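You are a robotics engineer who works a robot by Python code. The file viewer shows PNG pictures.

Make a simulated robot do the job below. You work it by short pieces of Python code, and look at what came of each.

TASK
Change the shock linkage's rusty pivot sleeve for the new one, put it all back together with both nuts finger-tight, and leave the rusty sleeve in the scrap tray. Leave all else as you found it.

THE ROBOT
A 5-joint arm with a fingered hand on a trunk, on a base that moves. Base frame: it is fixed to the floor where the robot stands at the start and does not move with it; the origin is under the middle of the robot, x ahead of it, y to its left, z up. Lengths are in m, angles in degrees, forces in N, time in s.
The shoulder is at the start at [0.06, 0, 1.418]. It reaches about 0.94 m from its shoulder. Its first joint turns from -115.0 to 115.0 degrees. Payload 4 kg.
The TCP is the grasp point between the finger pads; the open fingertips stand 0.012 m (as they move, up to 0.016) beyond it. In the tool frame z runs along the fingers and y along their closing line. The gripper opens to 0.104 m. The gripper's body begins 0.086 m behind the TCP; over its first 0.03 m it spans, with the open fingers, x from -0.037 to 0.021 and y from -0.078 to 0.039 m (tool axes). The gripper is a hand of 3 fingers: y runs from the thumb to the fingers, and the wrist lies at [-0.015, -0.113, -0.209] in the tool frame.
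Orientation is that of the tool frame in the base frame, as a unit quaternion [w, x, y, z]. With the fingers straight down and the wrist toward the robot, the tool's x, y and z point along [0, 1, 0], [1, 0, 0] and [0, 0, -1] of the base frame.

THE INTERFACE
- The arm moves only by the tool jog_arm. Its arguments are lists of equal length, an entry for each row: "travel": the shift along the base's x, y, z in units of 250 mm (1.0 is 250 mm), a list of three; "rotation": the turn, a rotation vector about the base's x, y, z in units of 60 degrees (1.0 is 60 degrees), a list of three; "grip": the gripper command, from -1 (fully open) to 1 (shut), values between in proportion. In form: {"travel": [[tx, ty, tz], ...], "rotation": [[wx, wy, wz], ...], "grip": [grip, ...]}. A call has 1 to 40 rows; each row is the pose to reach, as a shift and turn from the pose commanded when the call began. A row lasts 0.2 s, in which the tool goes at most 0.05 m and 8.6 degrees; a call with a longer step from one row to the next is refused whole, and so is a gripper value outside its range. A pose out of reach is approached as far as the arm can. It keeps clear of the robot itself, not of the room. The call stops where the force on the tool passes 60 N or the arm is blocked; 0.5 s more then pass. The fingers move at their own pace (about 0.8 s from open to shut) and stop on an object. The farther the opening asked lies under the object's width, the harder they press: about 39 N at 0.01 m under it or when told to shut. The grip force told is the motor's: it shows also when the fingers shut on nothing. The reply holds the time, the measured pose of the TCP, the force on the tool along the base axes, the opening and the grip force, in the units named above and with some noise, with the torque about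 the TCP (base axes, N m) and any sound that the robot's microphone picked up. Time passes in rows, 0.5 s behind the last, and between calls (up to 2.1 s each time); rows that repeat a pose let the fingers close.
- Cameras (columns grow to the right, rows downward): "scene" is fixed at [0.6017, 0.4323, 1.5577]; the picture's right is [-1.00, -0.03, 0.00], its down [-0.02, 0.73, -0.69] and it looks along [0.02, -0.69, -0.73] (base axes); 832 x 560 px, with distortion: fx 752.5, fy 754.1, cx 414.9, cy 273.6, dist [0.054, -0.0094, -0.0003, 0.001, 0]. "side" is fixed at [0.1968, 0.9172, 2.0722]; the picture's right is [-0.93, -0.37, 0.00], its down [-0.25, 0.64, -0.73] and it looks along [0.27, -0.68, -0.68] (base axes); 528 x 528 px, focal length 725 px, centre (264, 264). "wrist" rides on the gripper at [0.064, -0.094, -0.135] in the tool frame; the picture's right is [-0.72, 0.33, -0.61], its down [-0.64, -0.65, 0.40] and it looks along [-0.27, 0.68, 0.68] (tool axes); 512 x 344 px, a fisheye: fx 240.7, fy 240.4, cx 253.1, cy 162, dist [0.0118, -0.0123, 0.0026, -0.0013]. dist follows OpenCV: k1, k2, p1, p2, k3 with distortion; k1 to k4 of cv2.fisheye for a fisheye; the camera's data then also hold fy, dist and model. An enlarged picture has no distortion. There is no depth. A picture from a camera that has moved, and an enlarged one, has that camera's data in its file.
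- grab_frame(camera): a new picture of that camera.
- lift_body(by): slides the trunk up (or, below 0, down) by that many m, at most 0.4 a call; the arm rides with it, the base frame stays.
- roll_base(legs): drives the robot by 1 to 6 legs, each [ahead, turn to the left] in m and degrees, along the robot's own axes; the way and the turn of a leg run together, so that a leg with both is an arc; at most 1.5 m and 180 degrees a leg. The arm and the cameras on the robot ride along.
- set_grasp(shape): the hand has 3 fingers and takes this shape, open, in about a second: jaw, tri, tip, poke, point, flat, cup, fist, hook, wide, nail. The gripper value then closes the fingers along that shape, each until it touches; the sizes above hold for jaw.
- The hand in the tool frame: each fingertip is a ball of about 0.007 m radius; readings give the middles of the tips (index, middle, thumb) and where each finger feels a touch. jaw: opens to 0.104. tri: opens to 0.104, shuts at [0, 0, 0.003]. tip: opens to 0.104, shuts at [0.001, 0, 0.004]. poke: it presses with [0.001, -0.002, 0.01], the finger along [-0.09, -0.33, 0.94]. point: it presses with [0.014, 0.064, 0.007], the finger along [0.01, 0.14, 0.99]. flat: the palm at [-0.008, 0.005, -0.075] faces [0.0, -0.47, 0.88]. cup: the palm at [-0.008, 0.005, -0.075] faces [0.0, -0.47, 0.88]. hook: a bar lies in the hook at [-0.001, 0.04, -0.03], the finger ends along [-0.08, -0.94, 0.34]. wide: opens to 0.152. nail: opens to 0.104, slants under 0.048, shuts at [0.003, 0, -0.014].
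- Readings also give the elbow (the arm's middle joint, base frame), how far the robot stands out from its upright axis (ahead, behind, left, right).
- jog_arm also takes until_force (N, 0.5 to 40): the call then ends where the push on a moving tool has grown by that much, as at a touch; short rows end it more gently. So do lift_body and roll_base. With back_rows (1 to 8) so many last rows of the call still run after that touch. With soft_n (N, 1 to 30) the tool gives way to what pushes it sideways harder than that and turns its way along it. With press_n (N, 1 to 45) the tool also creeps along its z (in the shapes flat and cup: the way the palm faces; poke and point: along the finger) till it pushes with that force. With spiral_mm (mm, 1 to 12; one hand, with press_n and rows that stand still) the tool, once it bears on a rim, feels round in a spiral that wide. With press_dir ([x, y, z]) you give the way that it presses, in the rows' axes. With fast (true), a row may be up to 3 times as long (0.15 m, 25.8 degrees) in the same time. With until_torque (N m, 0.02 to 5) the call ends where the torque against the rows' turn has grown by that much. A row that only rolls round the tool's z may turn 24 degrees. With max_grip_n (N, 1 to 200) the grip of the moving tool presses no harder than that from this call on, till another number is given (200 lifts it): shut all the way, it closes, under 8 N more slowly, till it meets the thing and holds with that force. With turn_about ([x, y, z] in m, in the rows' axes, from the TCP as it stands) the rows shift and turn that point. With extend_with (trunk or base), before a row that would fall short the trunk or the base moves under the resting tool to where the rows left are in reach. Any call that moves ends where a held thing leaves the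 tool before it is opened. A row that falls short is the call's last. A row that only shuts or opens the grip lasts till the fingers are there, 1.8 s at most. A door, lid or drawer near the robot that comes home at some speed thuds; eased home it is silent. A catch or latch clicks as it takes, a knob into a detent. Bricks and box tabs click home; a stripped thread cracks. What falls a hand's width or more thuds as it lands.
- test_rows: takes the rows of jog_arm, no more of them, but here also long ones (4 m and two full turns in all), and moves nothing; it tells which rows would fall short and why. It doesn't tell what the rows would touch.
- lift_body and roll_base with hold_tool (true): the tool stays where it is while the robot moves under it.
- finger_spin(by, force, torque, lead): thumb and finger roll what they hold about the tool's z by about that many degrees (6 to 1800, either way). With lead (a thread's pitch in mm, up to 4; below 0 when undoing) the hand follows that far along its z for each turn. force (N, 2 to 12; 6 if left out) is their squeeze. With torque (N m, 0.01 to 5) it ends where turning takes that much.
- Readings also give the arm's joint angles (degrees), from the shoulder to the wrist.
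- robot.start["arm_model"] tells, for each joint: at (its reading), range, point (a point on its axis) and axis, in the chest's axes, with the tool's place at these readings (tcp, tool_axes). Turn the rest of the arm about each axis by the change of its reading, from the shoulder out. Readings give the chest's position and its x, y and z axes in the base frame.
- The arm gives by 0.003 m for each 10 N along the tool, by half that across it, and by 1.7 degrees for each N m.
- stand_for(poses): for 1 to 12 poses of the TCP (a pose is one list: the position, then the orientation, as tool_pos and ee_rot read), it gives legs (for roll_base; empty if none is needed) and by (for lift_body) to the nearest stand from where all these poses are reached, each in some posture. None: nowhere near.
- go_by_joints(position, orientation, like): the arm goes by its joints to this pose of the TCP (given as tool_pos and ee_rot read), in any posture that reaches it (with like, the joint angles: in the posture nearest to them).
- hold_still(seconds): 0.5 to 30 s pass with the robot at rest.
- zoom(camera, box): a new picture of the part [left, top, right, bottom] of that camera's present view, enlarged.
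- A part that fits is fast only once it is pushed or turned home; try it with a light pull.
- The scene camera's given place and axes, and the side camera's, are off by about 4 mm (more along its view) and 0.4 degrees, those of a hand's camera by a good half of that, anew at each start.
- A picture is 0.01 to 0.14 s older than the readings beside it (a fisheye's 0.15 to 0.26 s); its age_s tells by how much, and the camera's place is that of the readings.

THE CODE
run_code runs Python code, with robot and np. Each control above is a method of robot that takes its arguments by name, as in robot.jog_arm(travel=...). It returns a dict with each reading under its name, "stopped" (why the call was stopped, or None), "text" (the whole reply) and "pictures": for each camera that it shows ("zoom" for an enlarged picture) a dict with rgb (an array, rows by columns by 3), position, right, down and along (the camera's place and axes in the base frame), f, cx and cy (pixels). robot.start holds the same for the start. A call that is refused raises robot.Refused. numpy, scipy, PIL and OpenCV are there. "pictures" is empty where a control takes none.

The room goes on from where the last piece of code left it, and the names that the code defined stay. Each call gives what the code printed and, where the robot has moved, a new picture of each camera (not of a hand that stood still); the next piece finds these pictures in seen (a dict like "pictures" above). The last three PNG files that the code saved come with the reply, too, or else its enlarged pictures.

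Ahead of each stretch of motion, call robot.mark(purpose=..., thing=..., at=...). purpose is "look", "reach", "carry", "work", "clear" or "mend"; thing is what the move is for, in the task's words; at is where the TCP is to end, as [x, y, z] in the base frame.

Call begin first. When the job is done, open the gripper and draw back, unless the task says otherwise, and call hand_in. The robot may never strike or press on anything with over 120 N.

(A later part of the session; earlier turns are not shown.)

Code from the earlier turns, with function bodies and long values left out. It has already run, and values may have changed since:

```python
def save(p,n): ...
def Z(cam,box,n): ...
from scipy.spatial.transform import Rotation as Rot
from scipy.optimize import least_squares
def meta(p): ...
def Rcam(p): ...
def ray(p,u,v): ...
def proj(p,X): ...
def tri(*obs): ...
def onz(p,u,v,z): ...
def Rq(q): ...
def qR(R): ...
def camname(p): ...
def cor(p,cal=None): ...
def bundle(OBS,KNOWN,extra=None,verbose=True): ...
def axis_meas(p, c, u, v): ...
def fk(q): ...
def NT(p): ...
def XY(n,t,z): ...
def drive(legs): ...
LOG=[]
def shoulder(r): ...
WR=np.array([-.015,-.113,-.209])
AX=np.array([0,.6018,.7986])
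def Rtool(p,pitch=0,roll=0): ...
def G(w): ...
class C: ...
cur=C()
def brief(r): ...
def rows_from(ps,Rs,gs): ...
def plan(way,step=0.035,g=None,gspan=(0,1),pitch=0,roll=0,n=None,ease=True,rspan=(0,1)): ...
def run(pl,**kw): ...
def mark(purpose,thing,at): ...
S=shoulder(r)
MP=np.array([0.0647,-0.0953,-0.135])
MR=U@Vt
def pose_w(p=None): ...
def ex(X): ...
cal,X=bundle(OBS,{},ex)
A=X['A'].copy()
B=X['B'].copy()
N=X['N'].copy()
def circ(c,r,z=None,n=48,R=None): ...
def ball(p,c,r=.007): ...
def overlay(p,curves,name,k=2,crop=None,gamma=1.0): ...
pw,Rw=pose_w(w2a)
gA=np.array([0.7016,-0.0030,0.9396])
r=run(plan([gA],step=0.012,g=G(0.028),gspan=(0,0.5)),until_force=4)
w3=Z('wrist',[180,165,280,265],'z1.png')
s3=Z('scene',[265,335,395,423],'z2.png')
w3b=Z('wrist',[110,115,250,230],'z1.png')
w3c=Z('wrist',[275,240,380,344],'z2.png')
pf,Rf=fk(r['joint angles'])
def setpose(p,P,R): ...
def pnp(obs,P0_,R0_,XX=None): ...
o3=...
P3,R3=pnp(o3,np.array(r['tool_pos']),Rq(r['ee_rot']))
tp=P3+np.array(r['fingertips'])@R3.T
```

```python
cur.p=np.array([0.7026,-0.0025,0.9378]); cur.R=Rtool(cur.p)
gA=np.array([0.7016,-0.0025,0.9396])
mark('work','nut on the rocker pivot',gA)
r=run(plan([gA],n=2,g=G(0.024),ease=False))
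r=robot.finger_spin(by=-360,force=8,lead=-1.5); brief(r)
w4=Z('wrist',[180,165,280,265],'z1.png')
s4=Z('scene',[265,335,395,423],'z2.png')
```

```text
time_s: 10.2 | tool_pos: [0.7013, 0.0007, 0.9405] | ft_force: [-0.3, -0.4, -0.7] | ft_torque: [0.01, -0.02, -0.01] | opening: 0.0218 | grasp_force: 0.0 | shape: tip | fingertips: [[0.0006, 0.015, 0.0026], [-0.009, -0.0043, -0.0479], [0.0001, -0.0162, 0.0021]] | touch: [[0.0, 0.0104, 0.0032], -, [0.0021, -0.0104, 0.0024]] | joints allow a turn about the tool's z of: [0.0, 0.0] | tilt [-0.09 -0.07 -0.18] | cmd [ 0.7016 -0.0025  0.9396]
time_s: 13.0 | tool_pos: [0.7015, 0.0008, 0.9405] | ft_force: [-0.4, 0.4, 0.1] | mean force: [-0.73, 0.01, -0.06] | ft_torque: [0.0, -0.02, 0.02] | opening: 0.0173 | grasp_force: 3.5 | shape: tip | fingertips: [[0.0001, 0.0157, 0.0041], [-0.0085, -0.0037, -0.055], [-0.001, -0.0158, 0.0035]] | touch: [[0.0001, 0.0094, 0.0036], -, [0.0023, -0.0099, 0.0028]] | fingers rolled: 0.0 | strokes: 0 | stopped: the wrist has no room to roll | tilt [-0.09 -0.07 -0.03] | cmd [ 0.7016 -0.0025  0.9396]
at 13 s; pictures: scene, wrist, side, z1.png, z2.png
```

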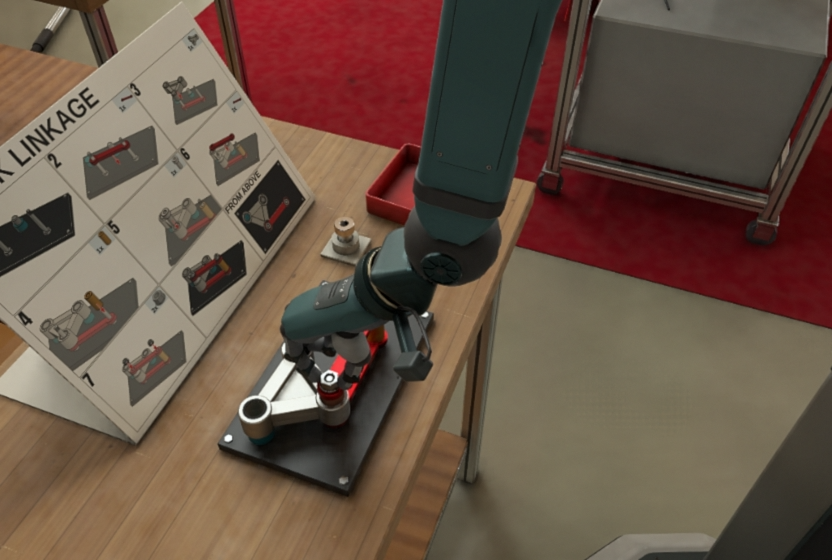

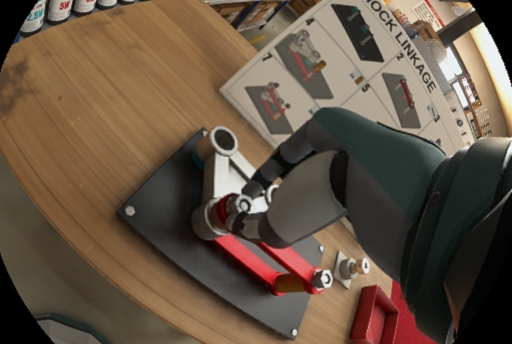

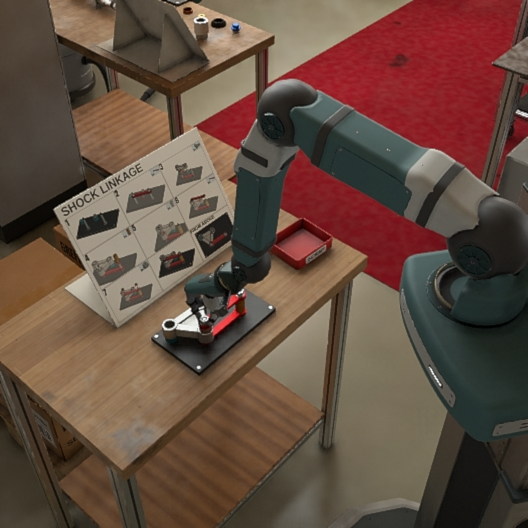

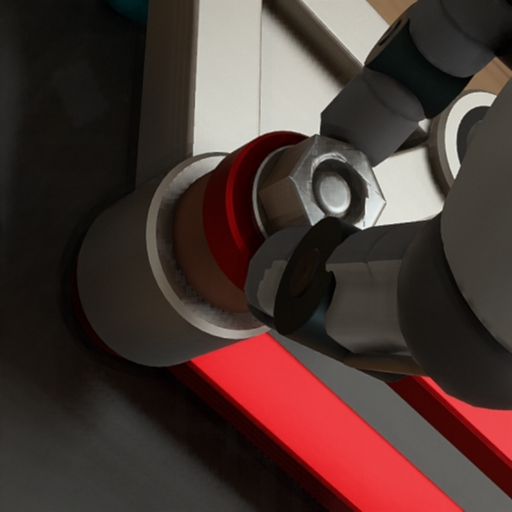

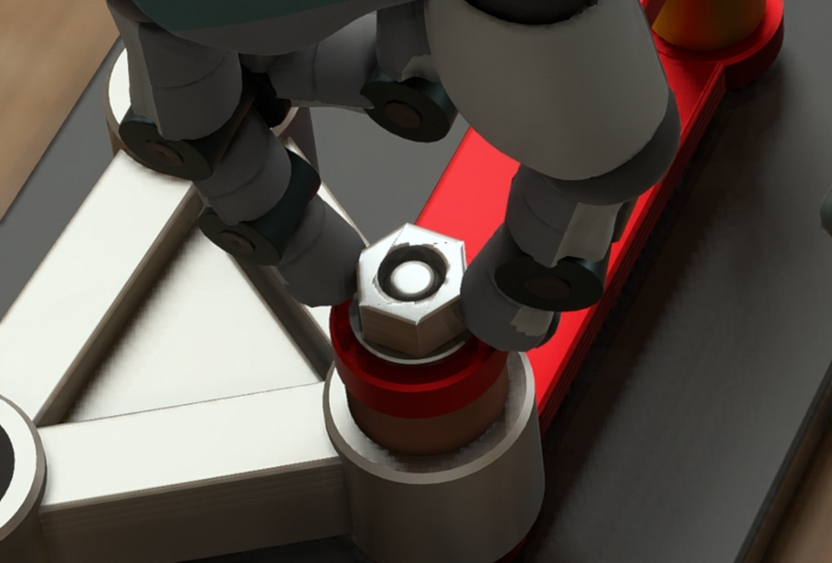

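```python
print(r['text']); print({k:v for k,v in r.items() if k not in ('pictures','text')})
try:
    r=robot.finger_spin(by=-60,force=6); brief(r); print(r['text'])
except robot.Refused as e: print('refused',e)
s4=Z('scene',[265,335,395,423],'z2.png')
```

```text
time_s: 13.0
tool_pos: [0.7015, 0.0008, 0.9405]
ee_rot: [0.001, 0.785, 0.619, 0.0]
ft_force: [-0.4, 0.4, 0.1]
mean force: [-0.73, 0.01, -0.06]
ft_torque: [0.0, -0.02, 0.02]
opening: 0.0173
grasp_force: 3.5
shape: tip
fingertips: [[0.0001, 0.0157, 0.0041], [-0.0085, -0.0037, -0.055], [-0.001, -0.0158, 0.0035]]
touch: [[0.0001, 0.0094, 0.0036], -, [0.0023, -0.0099, 0.0028]]
joint angles: [47.4, 70.3, 0.0, 103.2, 0.0, -30.7, -0.1]
elbow: [0.5118, 0.0316, 1.4968]
trunk travel left (down, up): [-0.931, 0.059]
robot x, y, heading: [0.1361, 0.0743, 33.6]
stands out: [0.467, 0.286, 0.326, 0.42]
chest position: [0.1389, 0.0748, 1.4178]
chest axes: [[0.8318, 0.5551, 0.0], [-0.5551, 0.8318, 0.0], [0.0, 0.0, 1.0]]
fingers rolled: 0.0
strokes: 0
stopped: the wrist has no room to roll
{'stopped': 'the wrist has no room to roll', 'time_s': 13.0, 'tool_pos': [0.7015, 0.0008, 0.9405], 'ee_rot': [0.001, 0.785, 0.619, 0.0], 'ft_force': [-0.4, 0.4, 0.1], 'mean force': [-0.73, 0.01, -0.06], 'ft_torque': [0.0, -0.02, 0.02], 'opening': 0.0173, 'grasp_force': 3.5, 'shape': 'tip', 'fingertips': [[0.0001, 0.0157, 0.0041], [-0.0085, -0.0037, -0.055], [-0.001, -0.0158, 0.0035]], 'touch': [[0.0001, 0.0094, 0.0036], None, [0.0023, -0.0099, 0.0028]], 'joint angles': [47.4, 70.3, 0.0, 103.2, 0.0, -30.7, -0.1], 'elbow': [0.5118, 0.0316, 1.4968], 'trunk travel left (down, up)': [-0.931, 0.059], 'robot x, y, heading': [0.1361, 0.0743, 33.6], 'stands out': [0.467, 0.286, 0.326, 0.42], 'chest position': [0.1389, 0.0748, 1.4178], 'chest axes': [[0.8318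, 0.5551, 0.0], [-0.5551, 0.8318, 0.0], [0.0, 0.0, 1.0]], 'fingers rolled': 0.0, 'strokes': 0}
time_s: 21.9 | tool_pos: [0.7016, 0.0007, 0.9405] | ft_force: [0.2, 0.6, 0.9] | ft_torque: [0.01, 0.0, 0.0] | opening: 0.026 | grasp_force: 0.1 | shape: tip | fingertips: [[-0.0003, 0.0198, 0.0044], [-0.0084, -0.0031, -0.0477], [0.0, -0.0206, 0.0033]] | fingers rolled: -62.0 | strokes: 4 | tilt [-0.09 -0.07 -0.19] | cmd [ 0.7016 -0.0025  0.9396]
time_s: 21.9
tool_pos: [0.7016, 0.0007, 0.9405]
ee_rot: [0.001, 0.786, 0.618, 0.0]
ft_force: [0.2, 0.6, 0.9]
ft_torque: [0.01, 0.0, 0.0]
opening: 0.026
grasp_force: 0.1
shape: tip
fingertips: [[-0.0003, 0.0198, 0.0044], [-0.0084, -0.0031, -0.0477], [0.0, -0.0206, 0.0033]]
joint angles: [47.4, 70.3, 0.0, 103.2, 0.0, -30.7, -0.1]
elbow: [0.5118, 0.0316, 1.4968]
trunk travel left (down, up): [-0.931, 0.059]
robot x, y, heading: [0.1361, 0.0743, 33.6]
stands out: [0.468, 0.286, 0.326, 0.42]
chest position: [0.139, 0.0747, 1.4178]
chest axes: [[0.8318, 0.555, 0.0], [-0.555, 0.8318, 0.0001], [0.0001, 0.0, 1.0]]
fingers rolled: -62.0
strokes: 4
at 22 s; pictures: scene, wrist, side, z2.png
```

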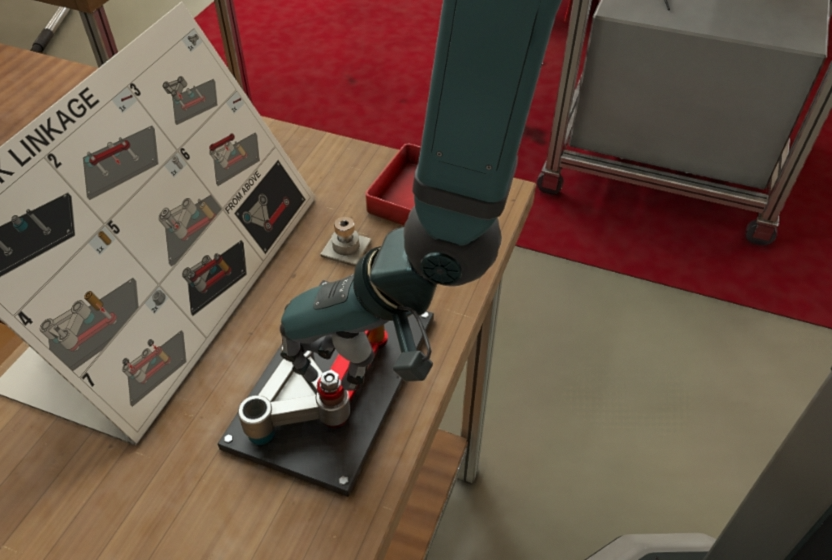

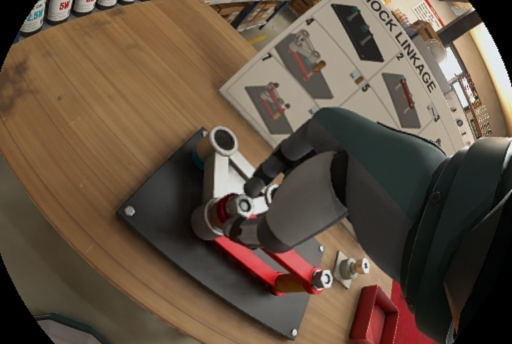

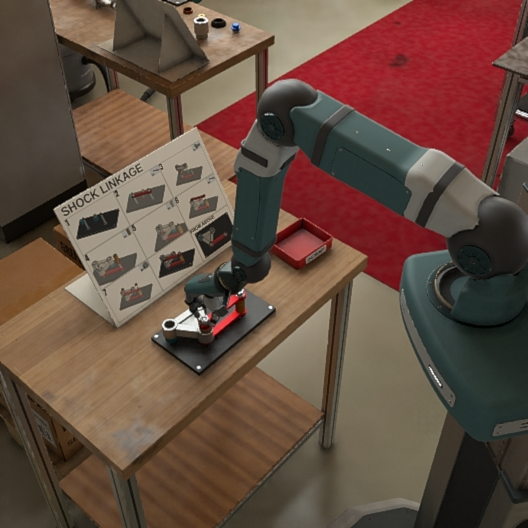

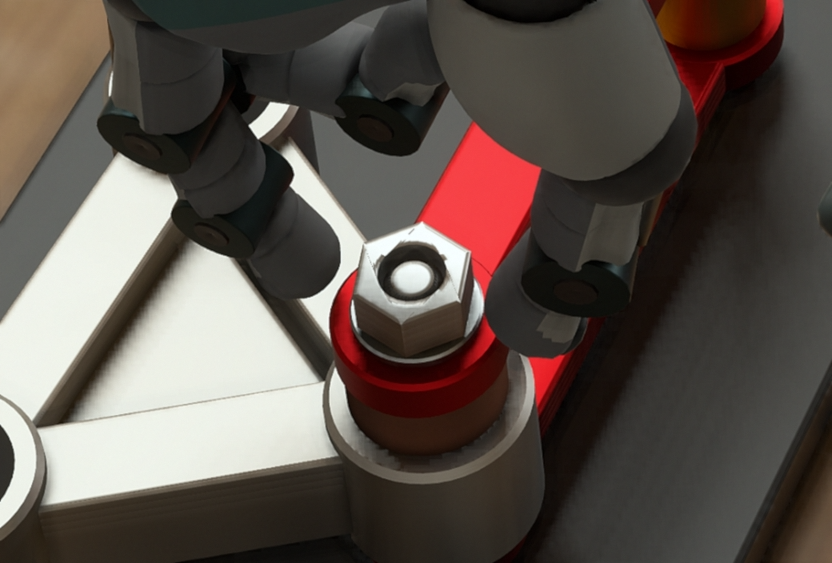

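```python
TC=np.array([0,0,0.0036])
def pinch_pose(c,th):
    # closing line level at world azimuth th (deg); pinch centre at c
    th=np.radians(th); y=np.array([np.cos(th),np.sin(th),0]); d=np.array(c[:2])-S; psi=np.arctan2(d[1],d[0])
    for _ in range(20):
        ce=AX[1]/np.cos(th-psi); a=np.array([ce*np.cos(psi),ce*np.sin(psi),-np.sqrt(1-ce*ce)])
        z=(a-AX[1]*y)/AX[2]; z/=np.linalg.norm(z); R=np.array([np.cross(y,z),y,z]).T
        p=np.array(c)-R@TC; w=p+R@WR; psi=np.arctan2(w[1]-S[1],w[0]-S[0])
    return p,R
def az0(c):
    y=Rtool(c)[:,1]; return np.degrees(np.arctan2(y[1],y[0]))
cA=np.array([0.7019,-0.0012,0.9396-0.0036-0.0006]); a0=az0(cA); print(a0)
for da in (-45,-40,-30,-15,0,15,30,40,45):
    p,R=pinch_pose(cA,a0+da); print(da,p,'lean',np.degrees(np.arccos(-R[2,2])).round(1),'rot',np.degrees(Rot.from_matrix(R@cur.R.T).magnitude()).round(1),'cam',p+R@MP,'wrist',p+R@WR)
PP=[pinch_pose(cA,a0+da) for da in (5,10,15,20,25,30,20,10,0,-10,-20,-30)]
print(robot.test_rows(**rows_from([p for p,R in PP],[R for p,R in PP],[cur.g]*len(PP)))['text'])
def hexfit(p,vs,z):
    V=np.array([onz(cor(p),*v,z) for v in vs]); c=V.mean(0); a=np.arctan2((V-c)[:,1],(V-c)[:,0])
    return c,np.degrees(np.angle(np.exp(6j*a).mean()))/6
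print(hexfit(s4,[(421,222),(472,253),(459,302),(403,321),(353,286),(363,241)],0.9388),hexfit(s3,[(407,223),(463,242),(468,290),(417,322),(358,302),(356,255)],0.9388))
```

```text
-13.654024240466127
-45 [ 0.6998 -0.0025  0.938 ] lean 43.3 rot 61.5 cam [0.6115 0.0553 1.0807] wrist [0.5094 0.0138 1.08  ]
-40 [ 0.7002 -0.0024  0.9383] lean 35.2 rot 52.7 cam [0.6236 0.0595 1.0859] wrist [0.5263 0.0099 1.1004]
-30 [ 0.7009 -0.0022  0.9387] lean 23.5 rot 37.8 cam [0.6357 0.0675 1.0883] wrist [0.5521 0.0055 1.1244]
-15 [ 0.7016 -0.0018  0.9389] lean 10.7 rot 18.3 cam [0.6364 0.0777 1.0836] wrist [0.5767 0.0054 1.1415]
0 [ 0.7019 -0.0012  0.939 ] lean 0.0 rot 0.1 cam [0.6246 0.0842 1.074 ] wrist [0.5886 0.0109 1.148 ]
15 [ 0.7019 -0.0005  0.9389] lean 10.6 rot 18.5 cam [0.6045 0.0856 1.0598] wrist [0.5884 0.0205 1.1471]
30 [0.7015 0.0001 0.9387] lean 22.9 rot 37.7 cam [0.5785 0.081  1.0379] wrist [0.5741 0.0332 1.1371]
40 [0.701  0.0006 0.9384] lean 33.7 rot 52.0 cam [0.5585 0.0737 1.0147] wrist [0.5538 0.0433 1.1205]
45 [0.7007 0.0008 0.9381] lean 40.8 rot 60.1 cam [0.5479 0.0684 0.9981] wrist [0.5391 0.0489 1.1062]
every row is in reach
fingertips at the last pose, as now bent (base frame): [[0.714, -0.012, 0.936], [0.678, -0.018, 0.98], [0.686, 0.014, 0.937]]
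(array([ 0.7019, -0.0039,  0.9388]), np.float64(24.86329945192094)) (array([ 0.7019, -0.0037,  0.9388]), np.float64(-19.721882910905432))
at 22 s; pictures: scene, wrist, side
```

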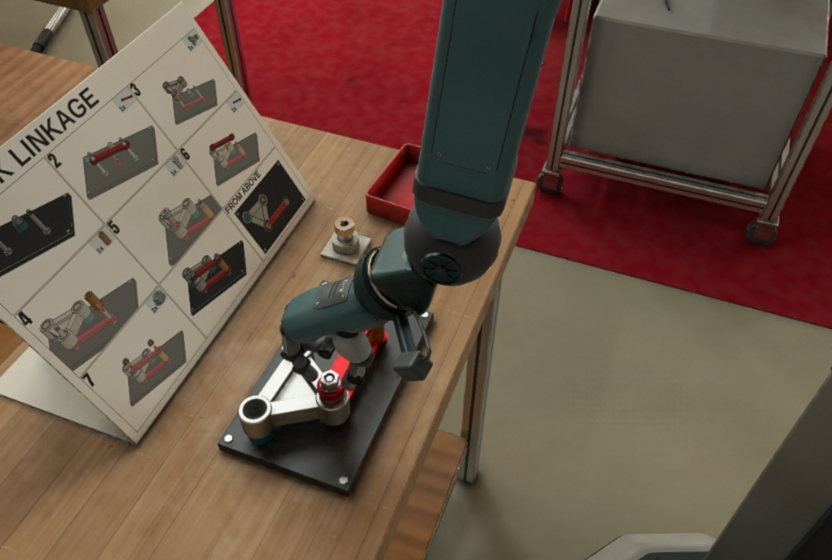

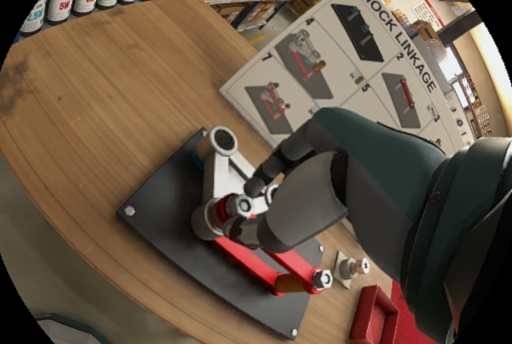

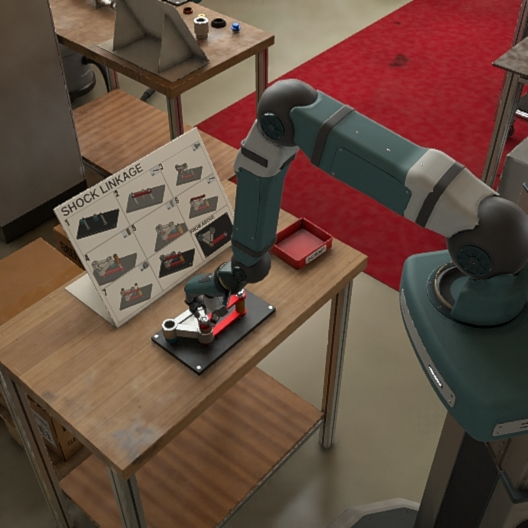

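```python
def run_poses(PP,gs,**kw):
    r=robot.jog_arm(**rows_from([p for p,R in PP],[R for p,R in PP],gs),**kw)
    cur.g=float(gs[-1])
    if r['stopped'] or 'press_n' in kw or 'soft_n' in kw:
        print('STOPPED/soft',r['stopped']); cur.p=np.array(r['tool_pos']);cur.R=Rq(r['ee_rot'])
    else: cur.p=np.array(PP[-1][0]);cur.R=PP[-1][1]
    brief(r); print('  rot err',np.degrees(Rot.from_matrix(Rq(r['ee_rot'])@cur.R.T).as_rotvec()).round(2)); return r
GO=G(0.028); GC=G(0.010)
das=[4.5,8.5,8.5,14,20,25,30,30]; gs=[GO,GO,GC,GC,GC,GC,GC,GC]
mark('work','nut on the rocker pivot',cA-[0,0,-.0036])
r=run_poses([pinch_pose(cA,a0+d) for d in das],gs,max_grip_n=8)
SB_A=[265,335,395,423]
s5=Z('scene',SB_A,'z2.png'); w5=Z('wrist',[190,165,290,265],'z1.png')
```

```text
time_s: 24.9 | tool_pos: [0.6995, 0.0012, 0.9409] | ft_force: [-0.3, -1.6, 0.3] | ft_torque: [0.01, -0.04, 0.01] | opening: 0.0135 | grasp_force: 8.5 | shape: tip | fingertips: [[0.0003, 0.0123, 0.0031], [-0.0079, -0.0031, -0.0578], [-0.0003, -0.0144, 0.0033]] | touch: [[0.0013, 0.0081, 0.0032], -, [-0.0003, -0.0092, 0.0031]] | joints allow a turn about the tool's z of: [0.0, 0.0] | tilt [-23.11  -0.84  29.48] | cmd [0.7015 0.0001 0.9387]
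  rot err [ 0.13 -0.21  0.13]
at 25 s; pictures: scene, wrist, side, z2.png, z1.png
```

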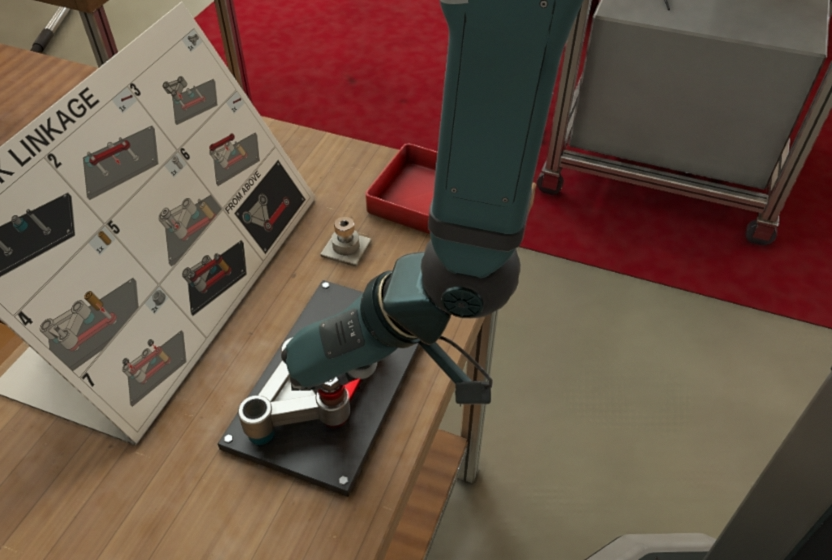

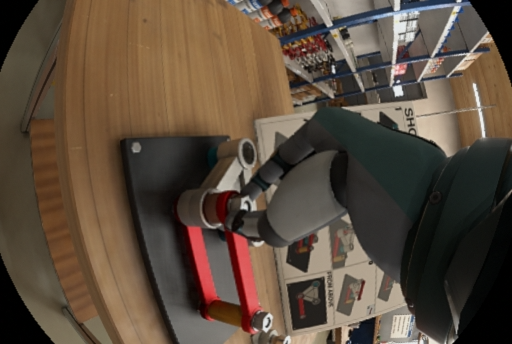

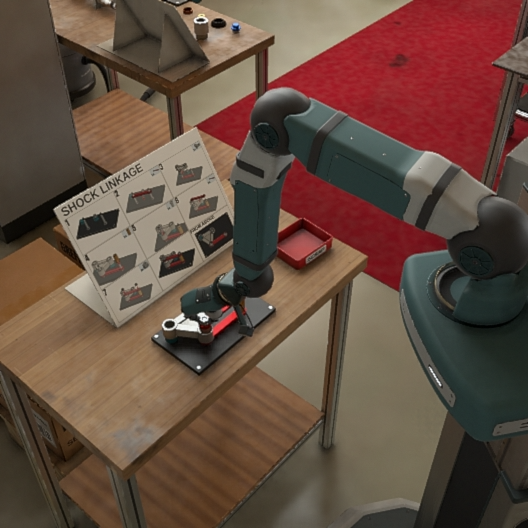

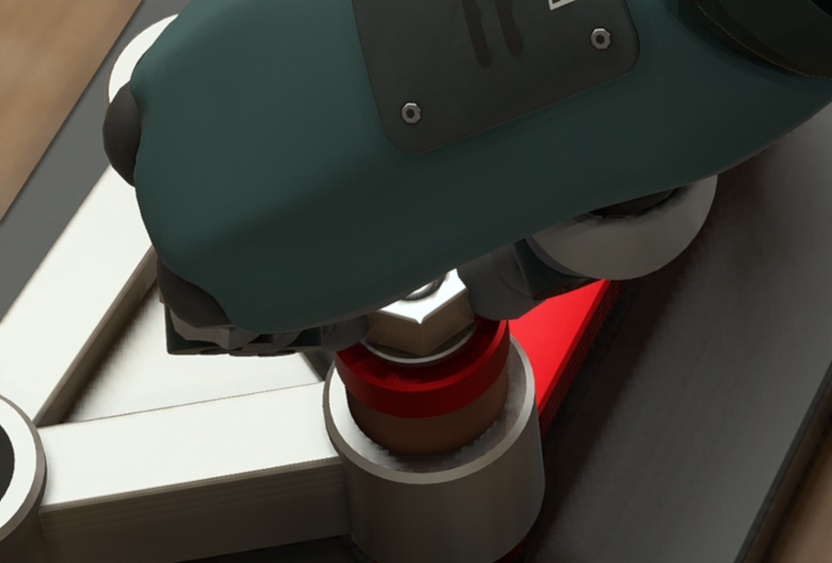

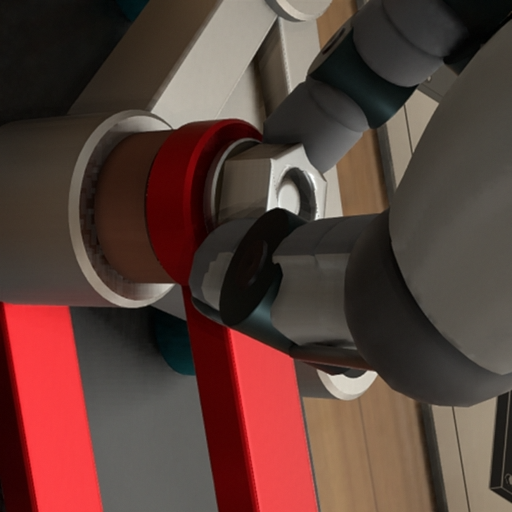

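```python
def prof(n,b=0.5):
    t=np.arange(1,n+1)/n; return (1-b)*t+b*(1-np.cos(np.pi*t))/2
def seg(c0,c1,a,d0,d1,n,g):
    return [pinch_pose(c0+(c1-c0)*e,a+d0+(d1-d0)*e) for e in prof(n)],[g]*n
def strokes(c,a,k,sgn,pitch,lo=-30,hi=30,first_close=True,nt=6,nr=5,end_closed=False):
    # sgn +1: undo (CCW from above). Starts at the stroke's beginning, open
    d0,d1=(lo,hi) if sgn>0 else (hi,lo); PP=[];gs=[]; c=c.copy()
    for i in range(k):
        c1=c+[0,0,sgn*pitch*(hi-lo)/360]
        PP.append(pinch_pose(c,a+d0));gs.append(GC)
        p,g=seg(c,c1,a,d0,d1,nt,GC);PP+=p;gs+=g; c=c1
        if end_closed and i==k-1: break
        PP.append(PP[-1]);gs.append(GO)
        p,g=seg(c,c,a,d1,d0,nr,GO);PP+=p;gs+=g
    return PP,gs,c
PP=[pinch_pose(cA,a0+30)];gs=[GO]; p,g=seg(cA,cA,a0,30,-30,5,GO);PP+=p;gs+=g
p,g,c=strokes(cA,a0,2,1,0.00125);PP+=p;gs+=g
r=run_poses(PP,gs,fast=True)
s6=Z('scene',SB_A,'z1.png')
nA=2
```

```text
time_s: 35.0 | tool_pos: [0.6977, -0.0002, 0.9377] | ft_force: [-0.3, -0.2, -0.9] | ft_torque: [0.01, 0.02, -0.01] | opening: 0.0281 | grasp_force: 0.1 | shape: tip | fingertips: [[-0.0001, 0.0211, 0.0043], [-0.009, -0.0043, -0.0469], [0.0002, -0.0225, 0.0033]] | joints allow a turn about the tool's z of: [0.0, 0.0] | tilt [ 20.99 -11.41 -29.59] | cmd [ 0.7009 -0.0022  0.9391]
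  rot err [ 0.12 -0.04 -0.01]
at 35 s; pictures: scene, wrist, side, z1.png
```

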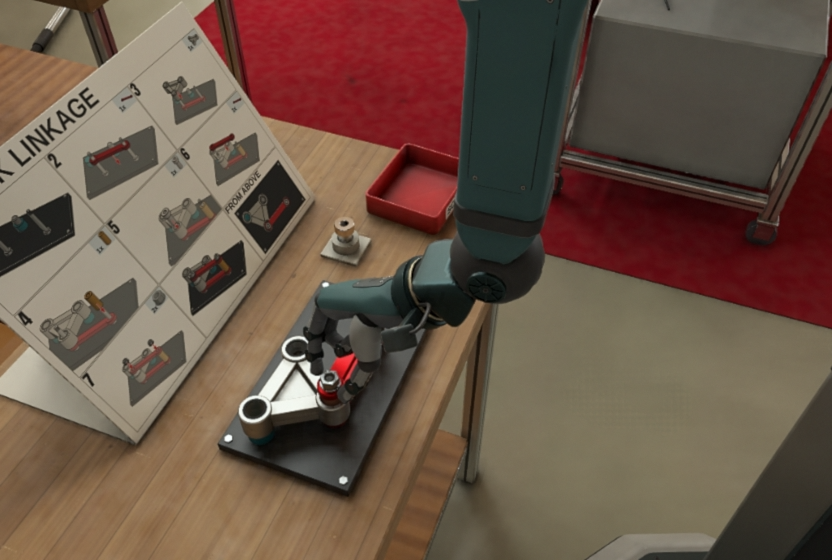

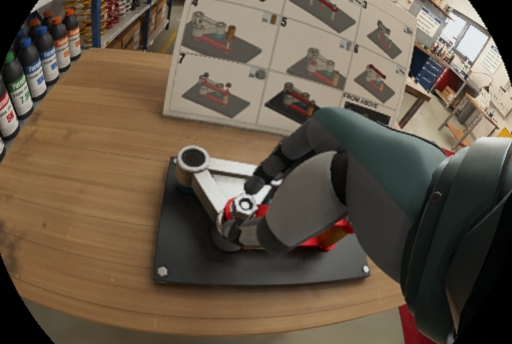

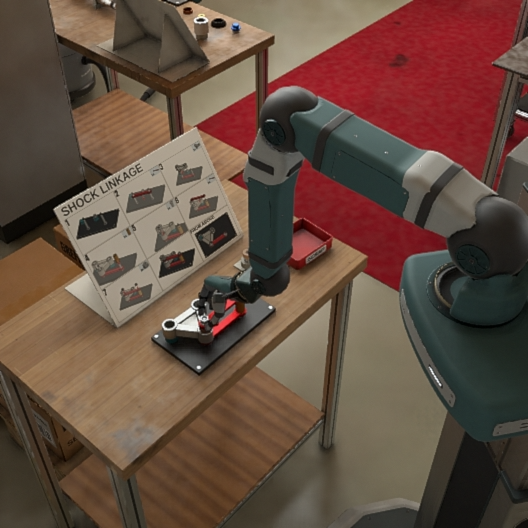

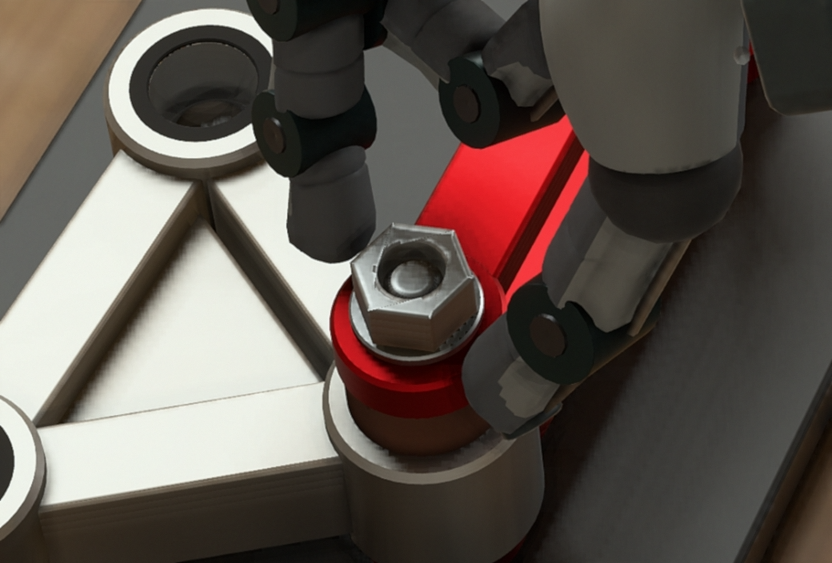

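```python
r=robot.hold_still(seconds=0.5); brief(r); print(r['joint angles'],r['chest position'])
pf,Rf=fk(r['joint angles']); print(np.array(r['chest position'])+np.array(r['chest axes']).T@pf, pose_w()[0])
w6=Z('wrist',[150,135,300,285],'z1.png'); w6b=Z('wrist',[320,230,400,310],'z2.png')
print(hexfit(s6,[(391,223),(452,231),(474,277),(432,315),(369,310),(350,263)],0.9396))
```

```text
time_s: 35.5 | tool_pos: [0.6978, -0.0005, 0.9377] | ft_force: [-0.1, 0.5, -0.4] | mean force: [-0.37, 0.48, 0.03] | ft_torque: [-0.02, 0.02, 0.01] | opening: 0.0281 | grasp_force: 0.2 | shape: tip | fingertips: [[-0.0001, 0.0211, 0.0043], [-0.009, -0.0043, -0.0469], [0.0002, -0.0225, 0.0033]] | tilt [ 20.87 -11.82 -29.41] | cmd [ 0.7009 -0.0022  0.9391]
[49.4, 73.6, 0.0, 106.4, 0.0, -43.2, 36.0] [0.139, 0.0748, 1.4178]
[ 0.6986 -0.0009  0.9381] [ 0.6983 -0.0011  0.938 ]
(array([ 0.7019, -0.0036,  0.9396]), np.float64(-5.438483019832719))
at 36 s; pictures: scene, wrist, side, z1.png, z2.png
```

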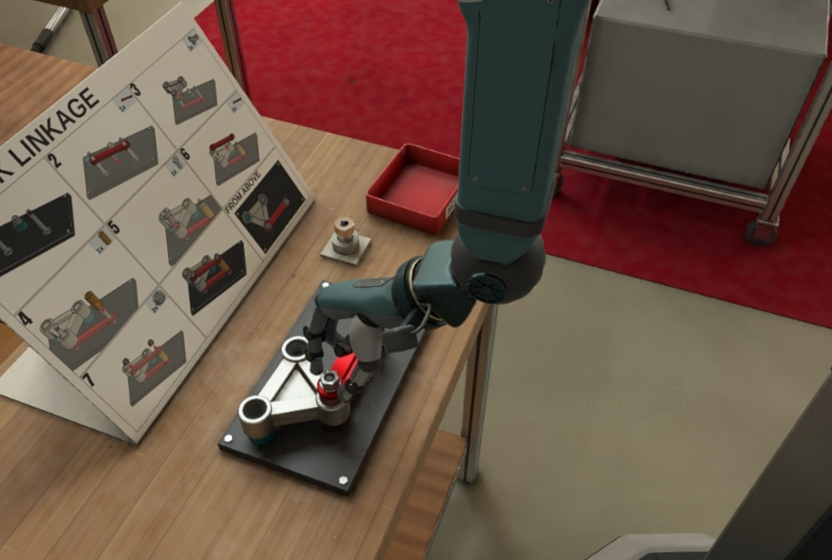

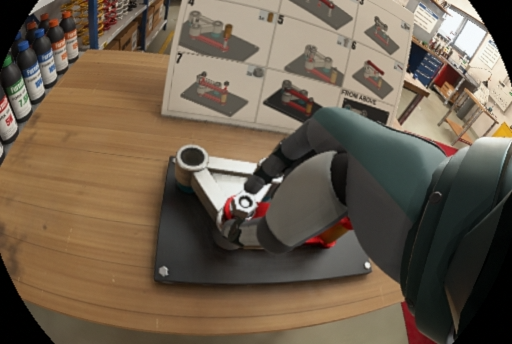

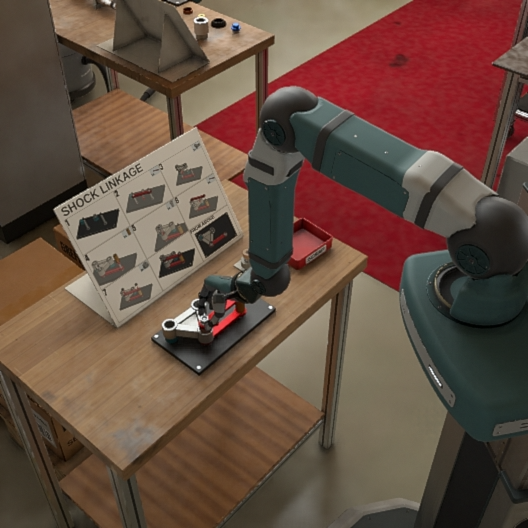

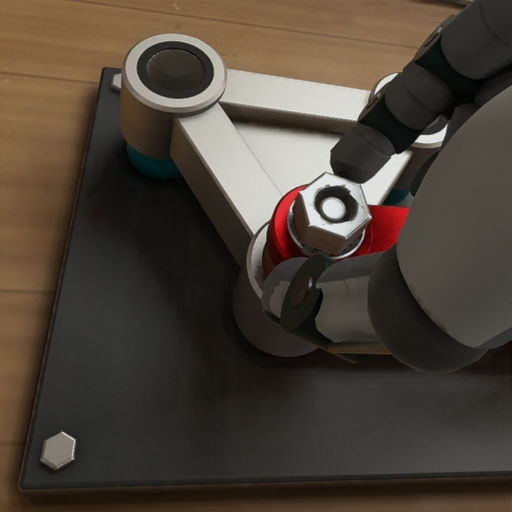

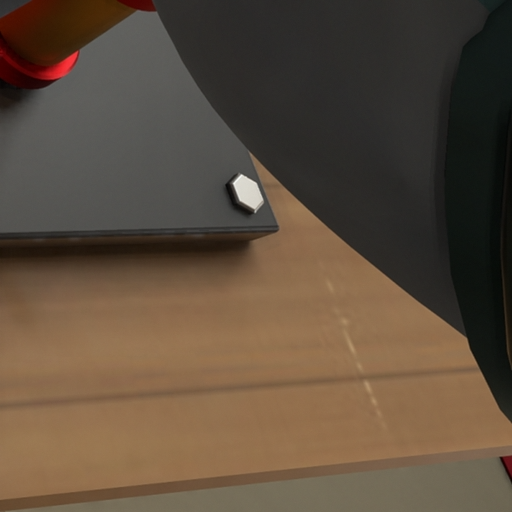

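```python
X['A2']=A+[0,0,.0008]
o6=[('A2',w6,335.7,204.2),('r1',w6,175,67),('b3',w6,58.5,449),('b2',w6b,247,192)]
P6,R6=pnp(o6,np.array(r['tool_pos']),Rq(r['ee_rot']))
print(np.degrees(Rot.from_matrix(R6@cur.R.T).as_rotvec()),'pinch centre',P6+R6@TC,'cmd',c)
for L in LOG[1:]:
    pf,Rf=fk(L['joint angles']); print(L['time_s'],L['joint angles'],np.array(L['tool_pos']),np.array(L['chest position'])+np.array(L['chest axes']).T@pf)
from scipy.optimize import fsolve
def ik(p,R,q0):
    Rch=np.array(r['chest axes']).T; ch=np.array(r['chest position'])
    def res(x):
        pf,Rf=fk([x[0],x[1],0,x[2],0,x[3],x[4]]); return np.r_[(ch+Rch@pf-p)*1000,Rot.from_matrix(Rch@Rf@R.T).as_rotvec()*200]
    return least_squares(res,[q0[i] for i in (0,1,3,5,6)]).x.round(2)
print(ik(cur.p,cur.R,r['joint angles']), ik(*pinch_pose(cA,a0+30),r['joint angles']))
```

```text
pnp [ 0.6992 -0.0019  0.9375] [ 20.79 -11.3  -29.39] res [-0.1 -0.7  1.9  1.5 -1.7  0.2  0.2 -0.7]
[-0.0312  0.1277  0.0634] pinch centre [ 0.7002 -0.0009  0.9342] cmd [ 0.7019 -0.0012  0.9358]
6.5 [47.5, 63.1, 0.0, 107.7, 0.0, -27.5, -0.3] [ 0.7019 -0.0031  0.9839] [ 0.7026 -0.0027  0.9842]
7.0 [47.5, 63.2, 0.0, 107.7, 0.0, -27.6, -0.3] [ 0.7021 -0.003   0.9836] [ 0.7022 -0.0026  0.9834]
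9.3 [47.3, 70.7, 0.0, 102.6, 0.0, -30.5, -0.1] [ 0.7026 -0.0006  0.9378] [ 0.703  -0.0008  0.938 ]
10.2 [47.4, 70.3, 0.0, 103.2, 0.0, -30.7, -0.1] [0.7013 0.0007 0.9405] [ 0.701  -0.0013  0.9401]
13.0 [47.4, 70.3, 0.0, 103.2, 0.0, -30.7, -0.1] [0.7015 0.0008 0.9405] [ 0.7009 -0.0012  0.9401]
21.9 [47.4, 70.3, 0.0, 103.2, 0.0, -30.7, -0.1] [0.7016 0.0007 0.9405] [ 0.701  -0.0013  0.9401]
24.9 [44.6, 71.5, 0.0, 105.3, 0.0, -39.7, -35.0] [0.6995 0.0012 0.9409] [0.7013 0.0013 0.9401]
35.0 [49.3, 73.4, 0.0, 106.4, 0.0, -42.6, 36.1] [ 0.6977 -0.0002  0.9377] [0.6985 0.0001 0.9384]
35.5 [49.4, 73.6, 0.0, 106.4, 0.0, -43.2, 36.0] [ 0.6978 -0.0005  0.9377] [ 0.6986 -0.0009  0.9381]
[ 49.47  73.37 106.02 -42.31  35.86] [ 44.73  71.67 104.96 -39.28 -35.12]
at 36 s; pictures: none, as the robot has not moved
```

```python
c=c+[0.0008,-0.0008,0.0007]
PP,gs,c=strokes(c,a0,3,1,0.0015); r=run_poses(PP,gs,fast=True); nA+=3
PP,gs,c=strokes(c,a0,3,1,0.0015); r=run_poses(PP,gs,fast=True); nA+=3
PP,gs,c=strokes(c,a0,3,1,0.0015,end_closed=True); nA+=3
up=pinch_pose(c+[0,0,.002],a0+30); PP+=[up,up,up]; gs+=[GC]*3
r=run_poses(PP,gs,fast=True)
w7=Z('wrist',[200,170,280,250],'z1.png'); s7=Z('scene',SB_A,'z2.png')
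```

```text
time_s: 47.2 | tool_pos: [0.7, -0.0008, 0.9412] | ft_force: [0.2, 0.1, 0.4] | ft_torque: [0.0, 0.01, 0.01] | opening: 0.0286 | grasp_force: 0.0 | shape: tip | fingertips: [[-0.0001, 0.0211, 0.0043], [-0.009, -0.0043, -0.0469], [0.0008, -0.0224, 0.003]] | joints allow a turn about the tool's z of: [0.0, 0.0] | tilt [ 21.21 -11.68 -29.68] | cmd [ 0.7017 -0.003   0.9406]
  rot err [ 0.32 -0.38 -0.14]
time_s: 59.7 | tool_pos: [0.7009, -0.001, 0.9423] | ft_force: [-1.1, -1.3, 0.9] | ft_torque: [0.01, -0.05, 0.01] | opening: 0.0286 | grasp_force: 0.0 | shape: tip | fingertips: [[-0.0001, 0.0211, 0.0043], [-0.0097, -0.0045, -0.0477], [-0.0006, -0.0216, 0.0033]] | joints allow a turn about the tool's z of: [0.0, 0.0] | tilt [ 21.12 -11.76 -29.69] | cmd [ 0.7017 -0.003   0.9413]
  rot err [ 0.22 -0.42 -0.17]
time_s: 70.0 | tool_pos: [0.6996, 0.0011, 0.9441] | ft_force: [0.1, -2.2, -0.4] | mean force: [-0.18, -0.78, -0.8] | ft_torque: [0.02, -0.04, 0.03] | opening: 0.0156 | grasp_force: 7.9 | shape: tip | fingertips: [[0.0004, 0.0115, 0.003], [-0.0085, -0.0018, -0.0593], [0.0, -0.0164, 0.0039]] | touch: [[0.0009, 0.0084, 0.003], -, [-0.001, -0.0091, 0.003]] | joints allow a turn about the tool's z of: [0.0, 0.0] | tilt [-23.44  -0.8   29.57] | cmd [ 0.7023 -0.0007  0.9441]
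  rot err [-0.15 -0.22  0.21]
at 70 s; pictures: scene, wrist, side, z1.png, z2.png
```

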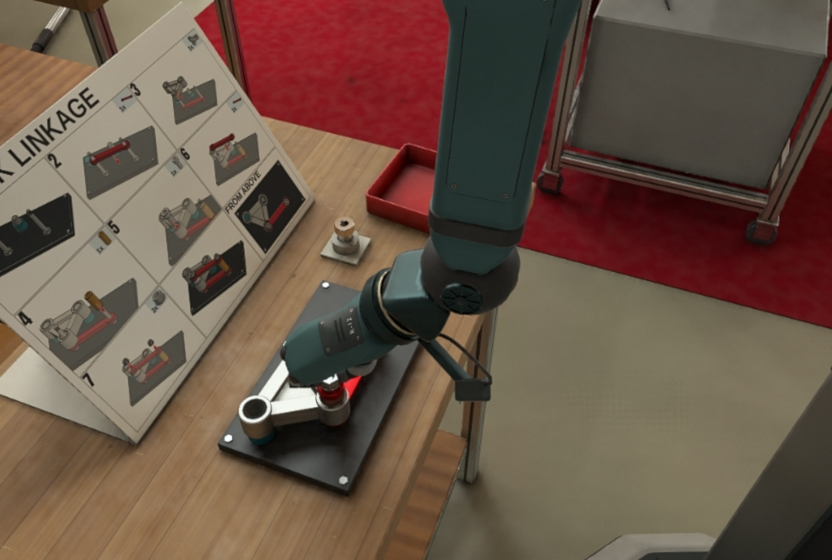

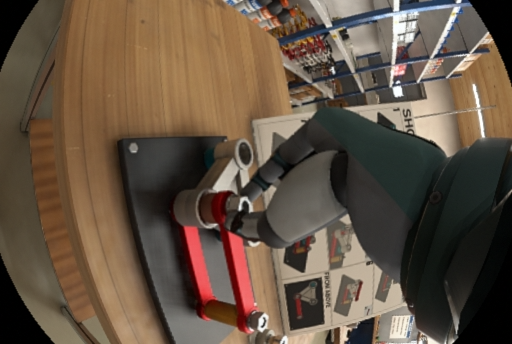

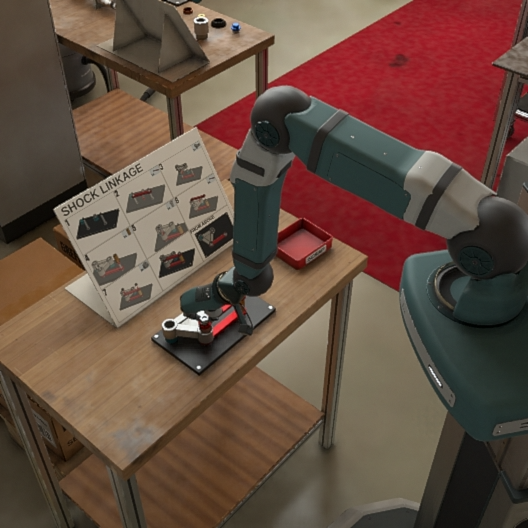

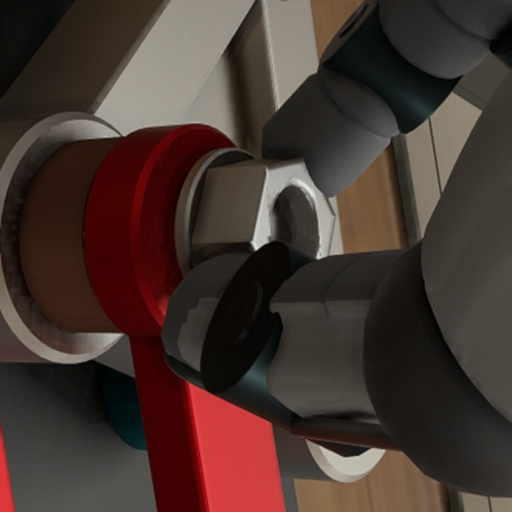

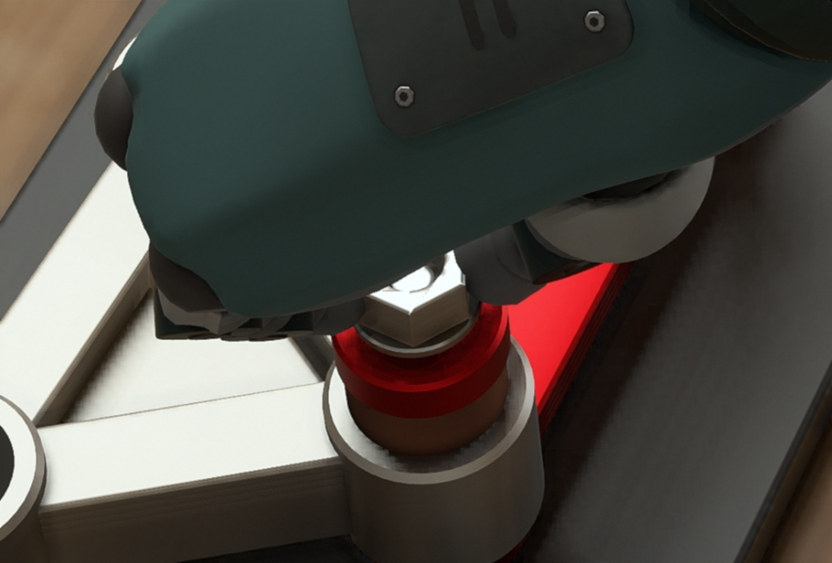

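```python
def undo_set(c,a,k,pull=0.004,pitch=0.0015,lo=-30,hi=30):
    # starts closed at the end of a stroke, ends closed with a light pull
    PP=[];gs=[];c=c.copy()
    for i in range(k):
        PP.append(pinch_pose(c,a+hi));gs.append(GO)
        for e in prof(4,0.3): PP.append(pinch_pose(c,a+hi+(lo-hi)*e));gs.append(GO)
        PP.append(PP[-1]);gs.append(GC)
        c1=c+[0,0,pitch*(hi-lo)/360]; p,g=seg(c,c1,a,lo,hi,6,GC);PP+=p;gs+=g;c=c1
    up=pinch_pose(c+[0,0,pull],a+hi); PP+=[up]*3; gs+=[GC]*3
    return run_poses(PP,gs,fast=True),c
c[:2]=[0.7017,-0.0016]
r,c=undo_set(c,a0,3); nA+=3
w7=Z('wrist',[200,170,280,250],'z1.png'); s7=Z('scene',SB_A,'z2.png')
```

```text
time_s: 81.3 | tool_pos: [0.7008, 0.0021, 0.9473] | ft_force: [1.0, 0.2, -4.8] | mean force: [0.99, -0.37, -3.68] | ft_torque: [-0.01, 0.0, -0.03] | opening: 0.012 | grasp_force: 5.8 | shape: tip | fingertips: [[-0.0007, 0.0131, 0.0039], [-0.008, -0.0021, -0.0579], [0.0001, -0.0149, 0.0028]] | touch: [[0.0008, 0.0085, 0.0037], -, [0.0005, -0.0087, 0.0035]] | joints allow a turn about the tool's z of: [0.0, 0.0] | tilt [-23.    -0.63  29.2 ] | cmd [ 0.7013 -0.0003  0.9468]
  rot err [ 0.22  0.02 -0.08]
at 81 s; pictures: scene, wrist, side, z1.png, z2.png
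```

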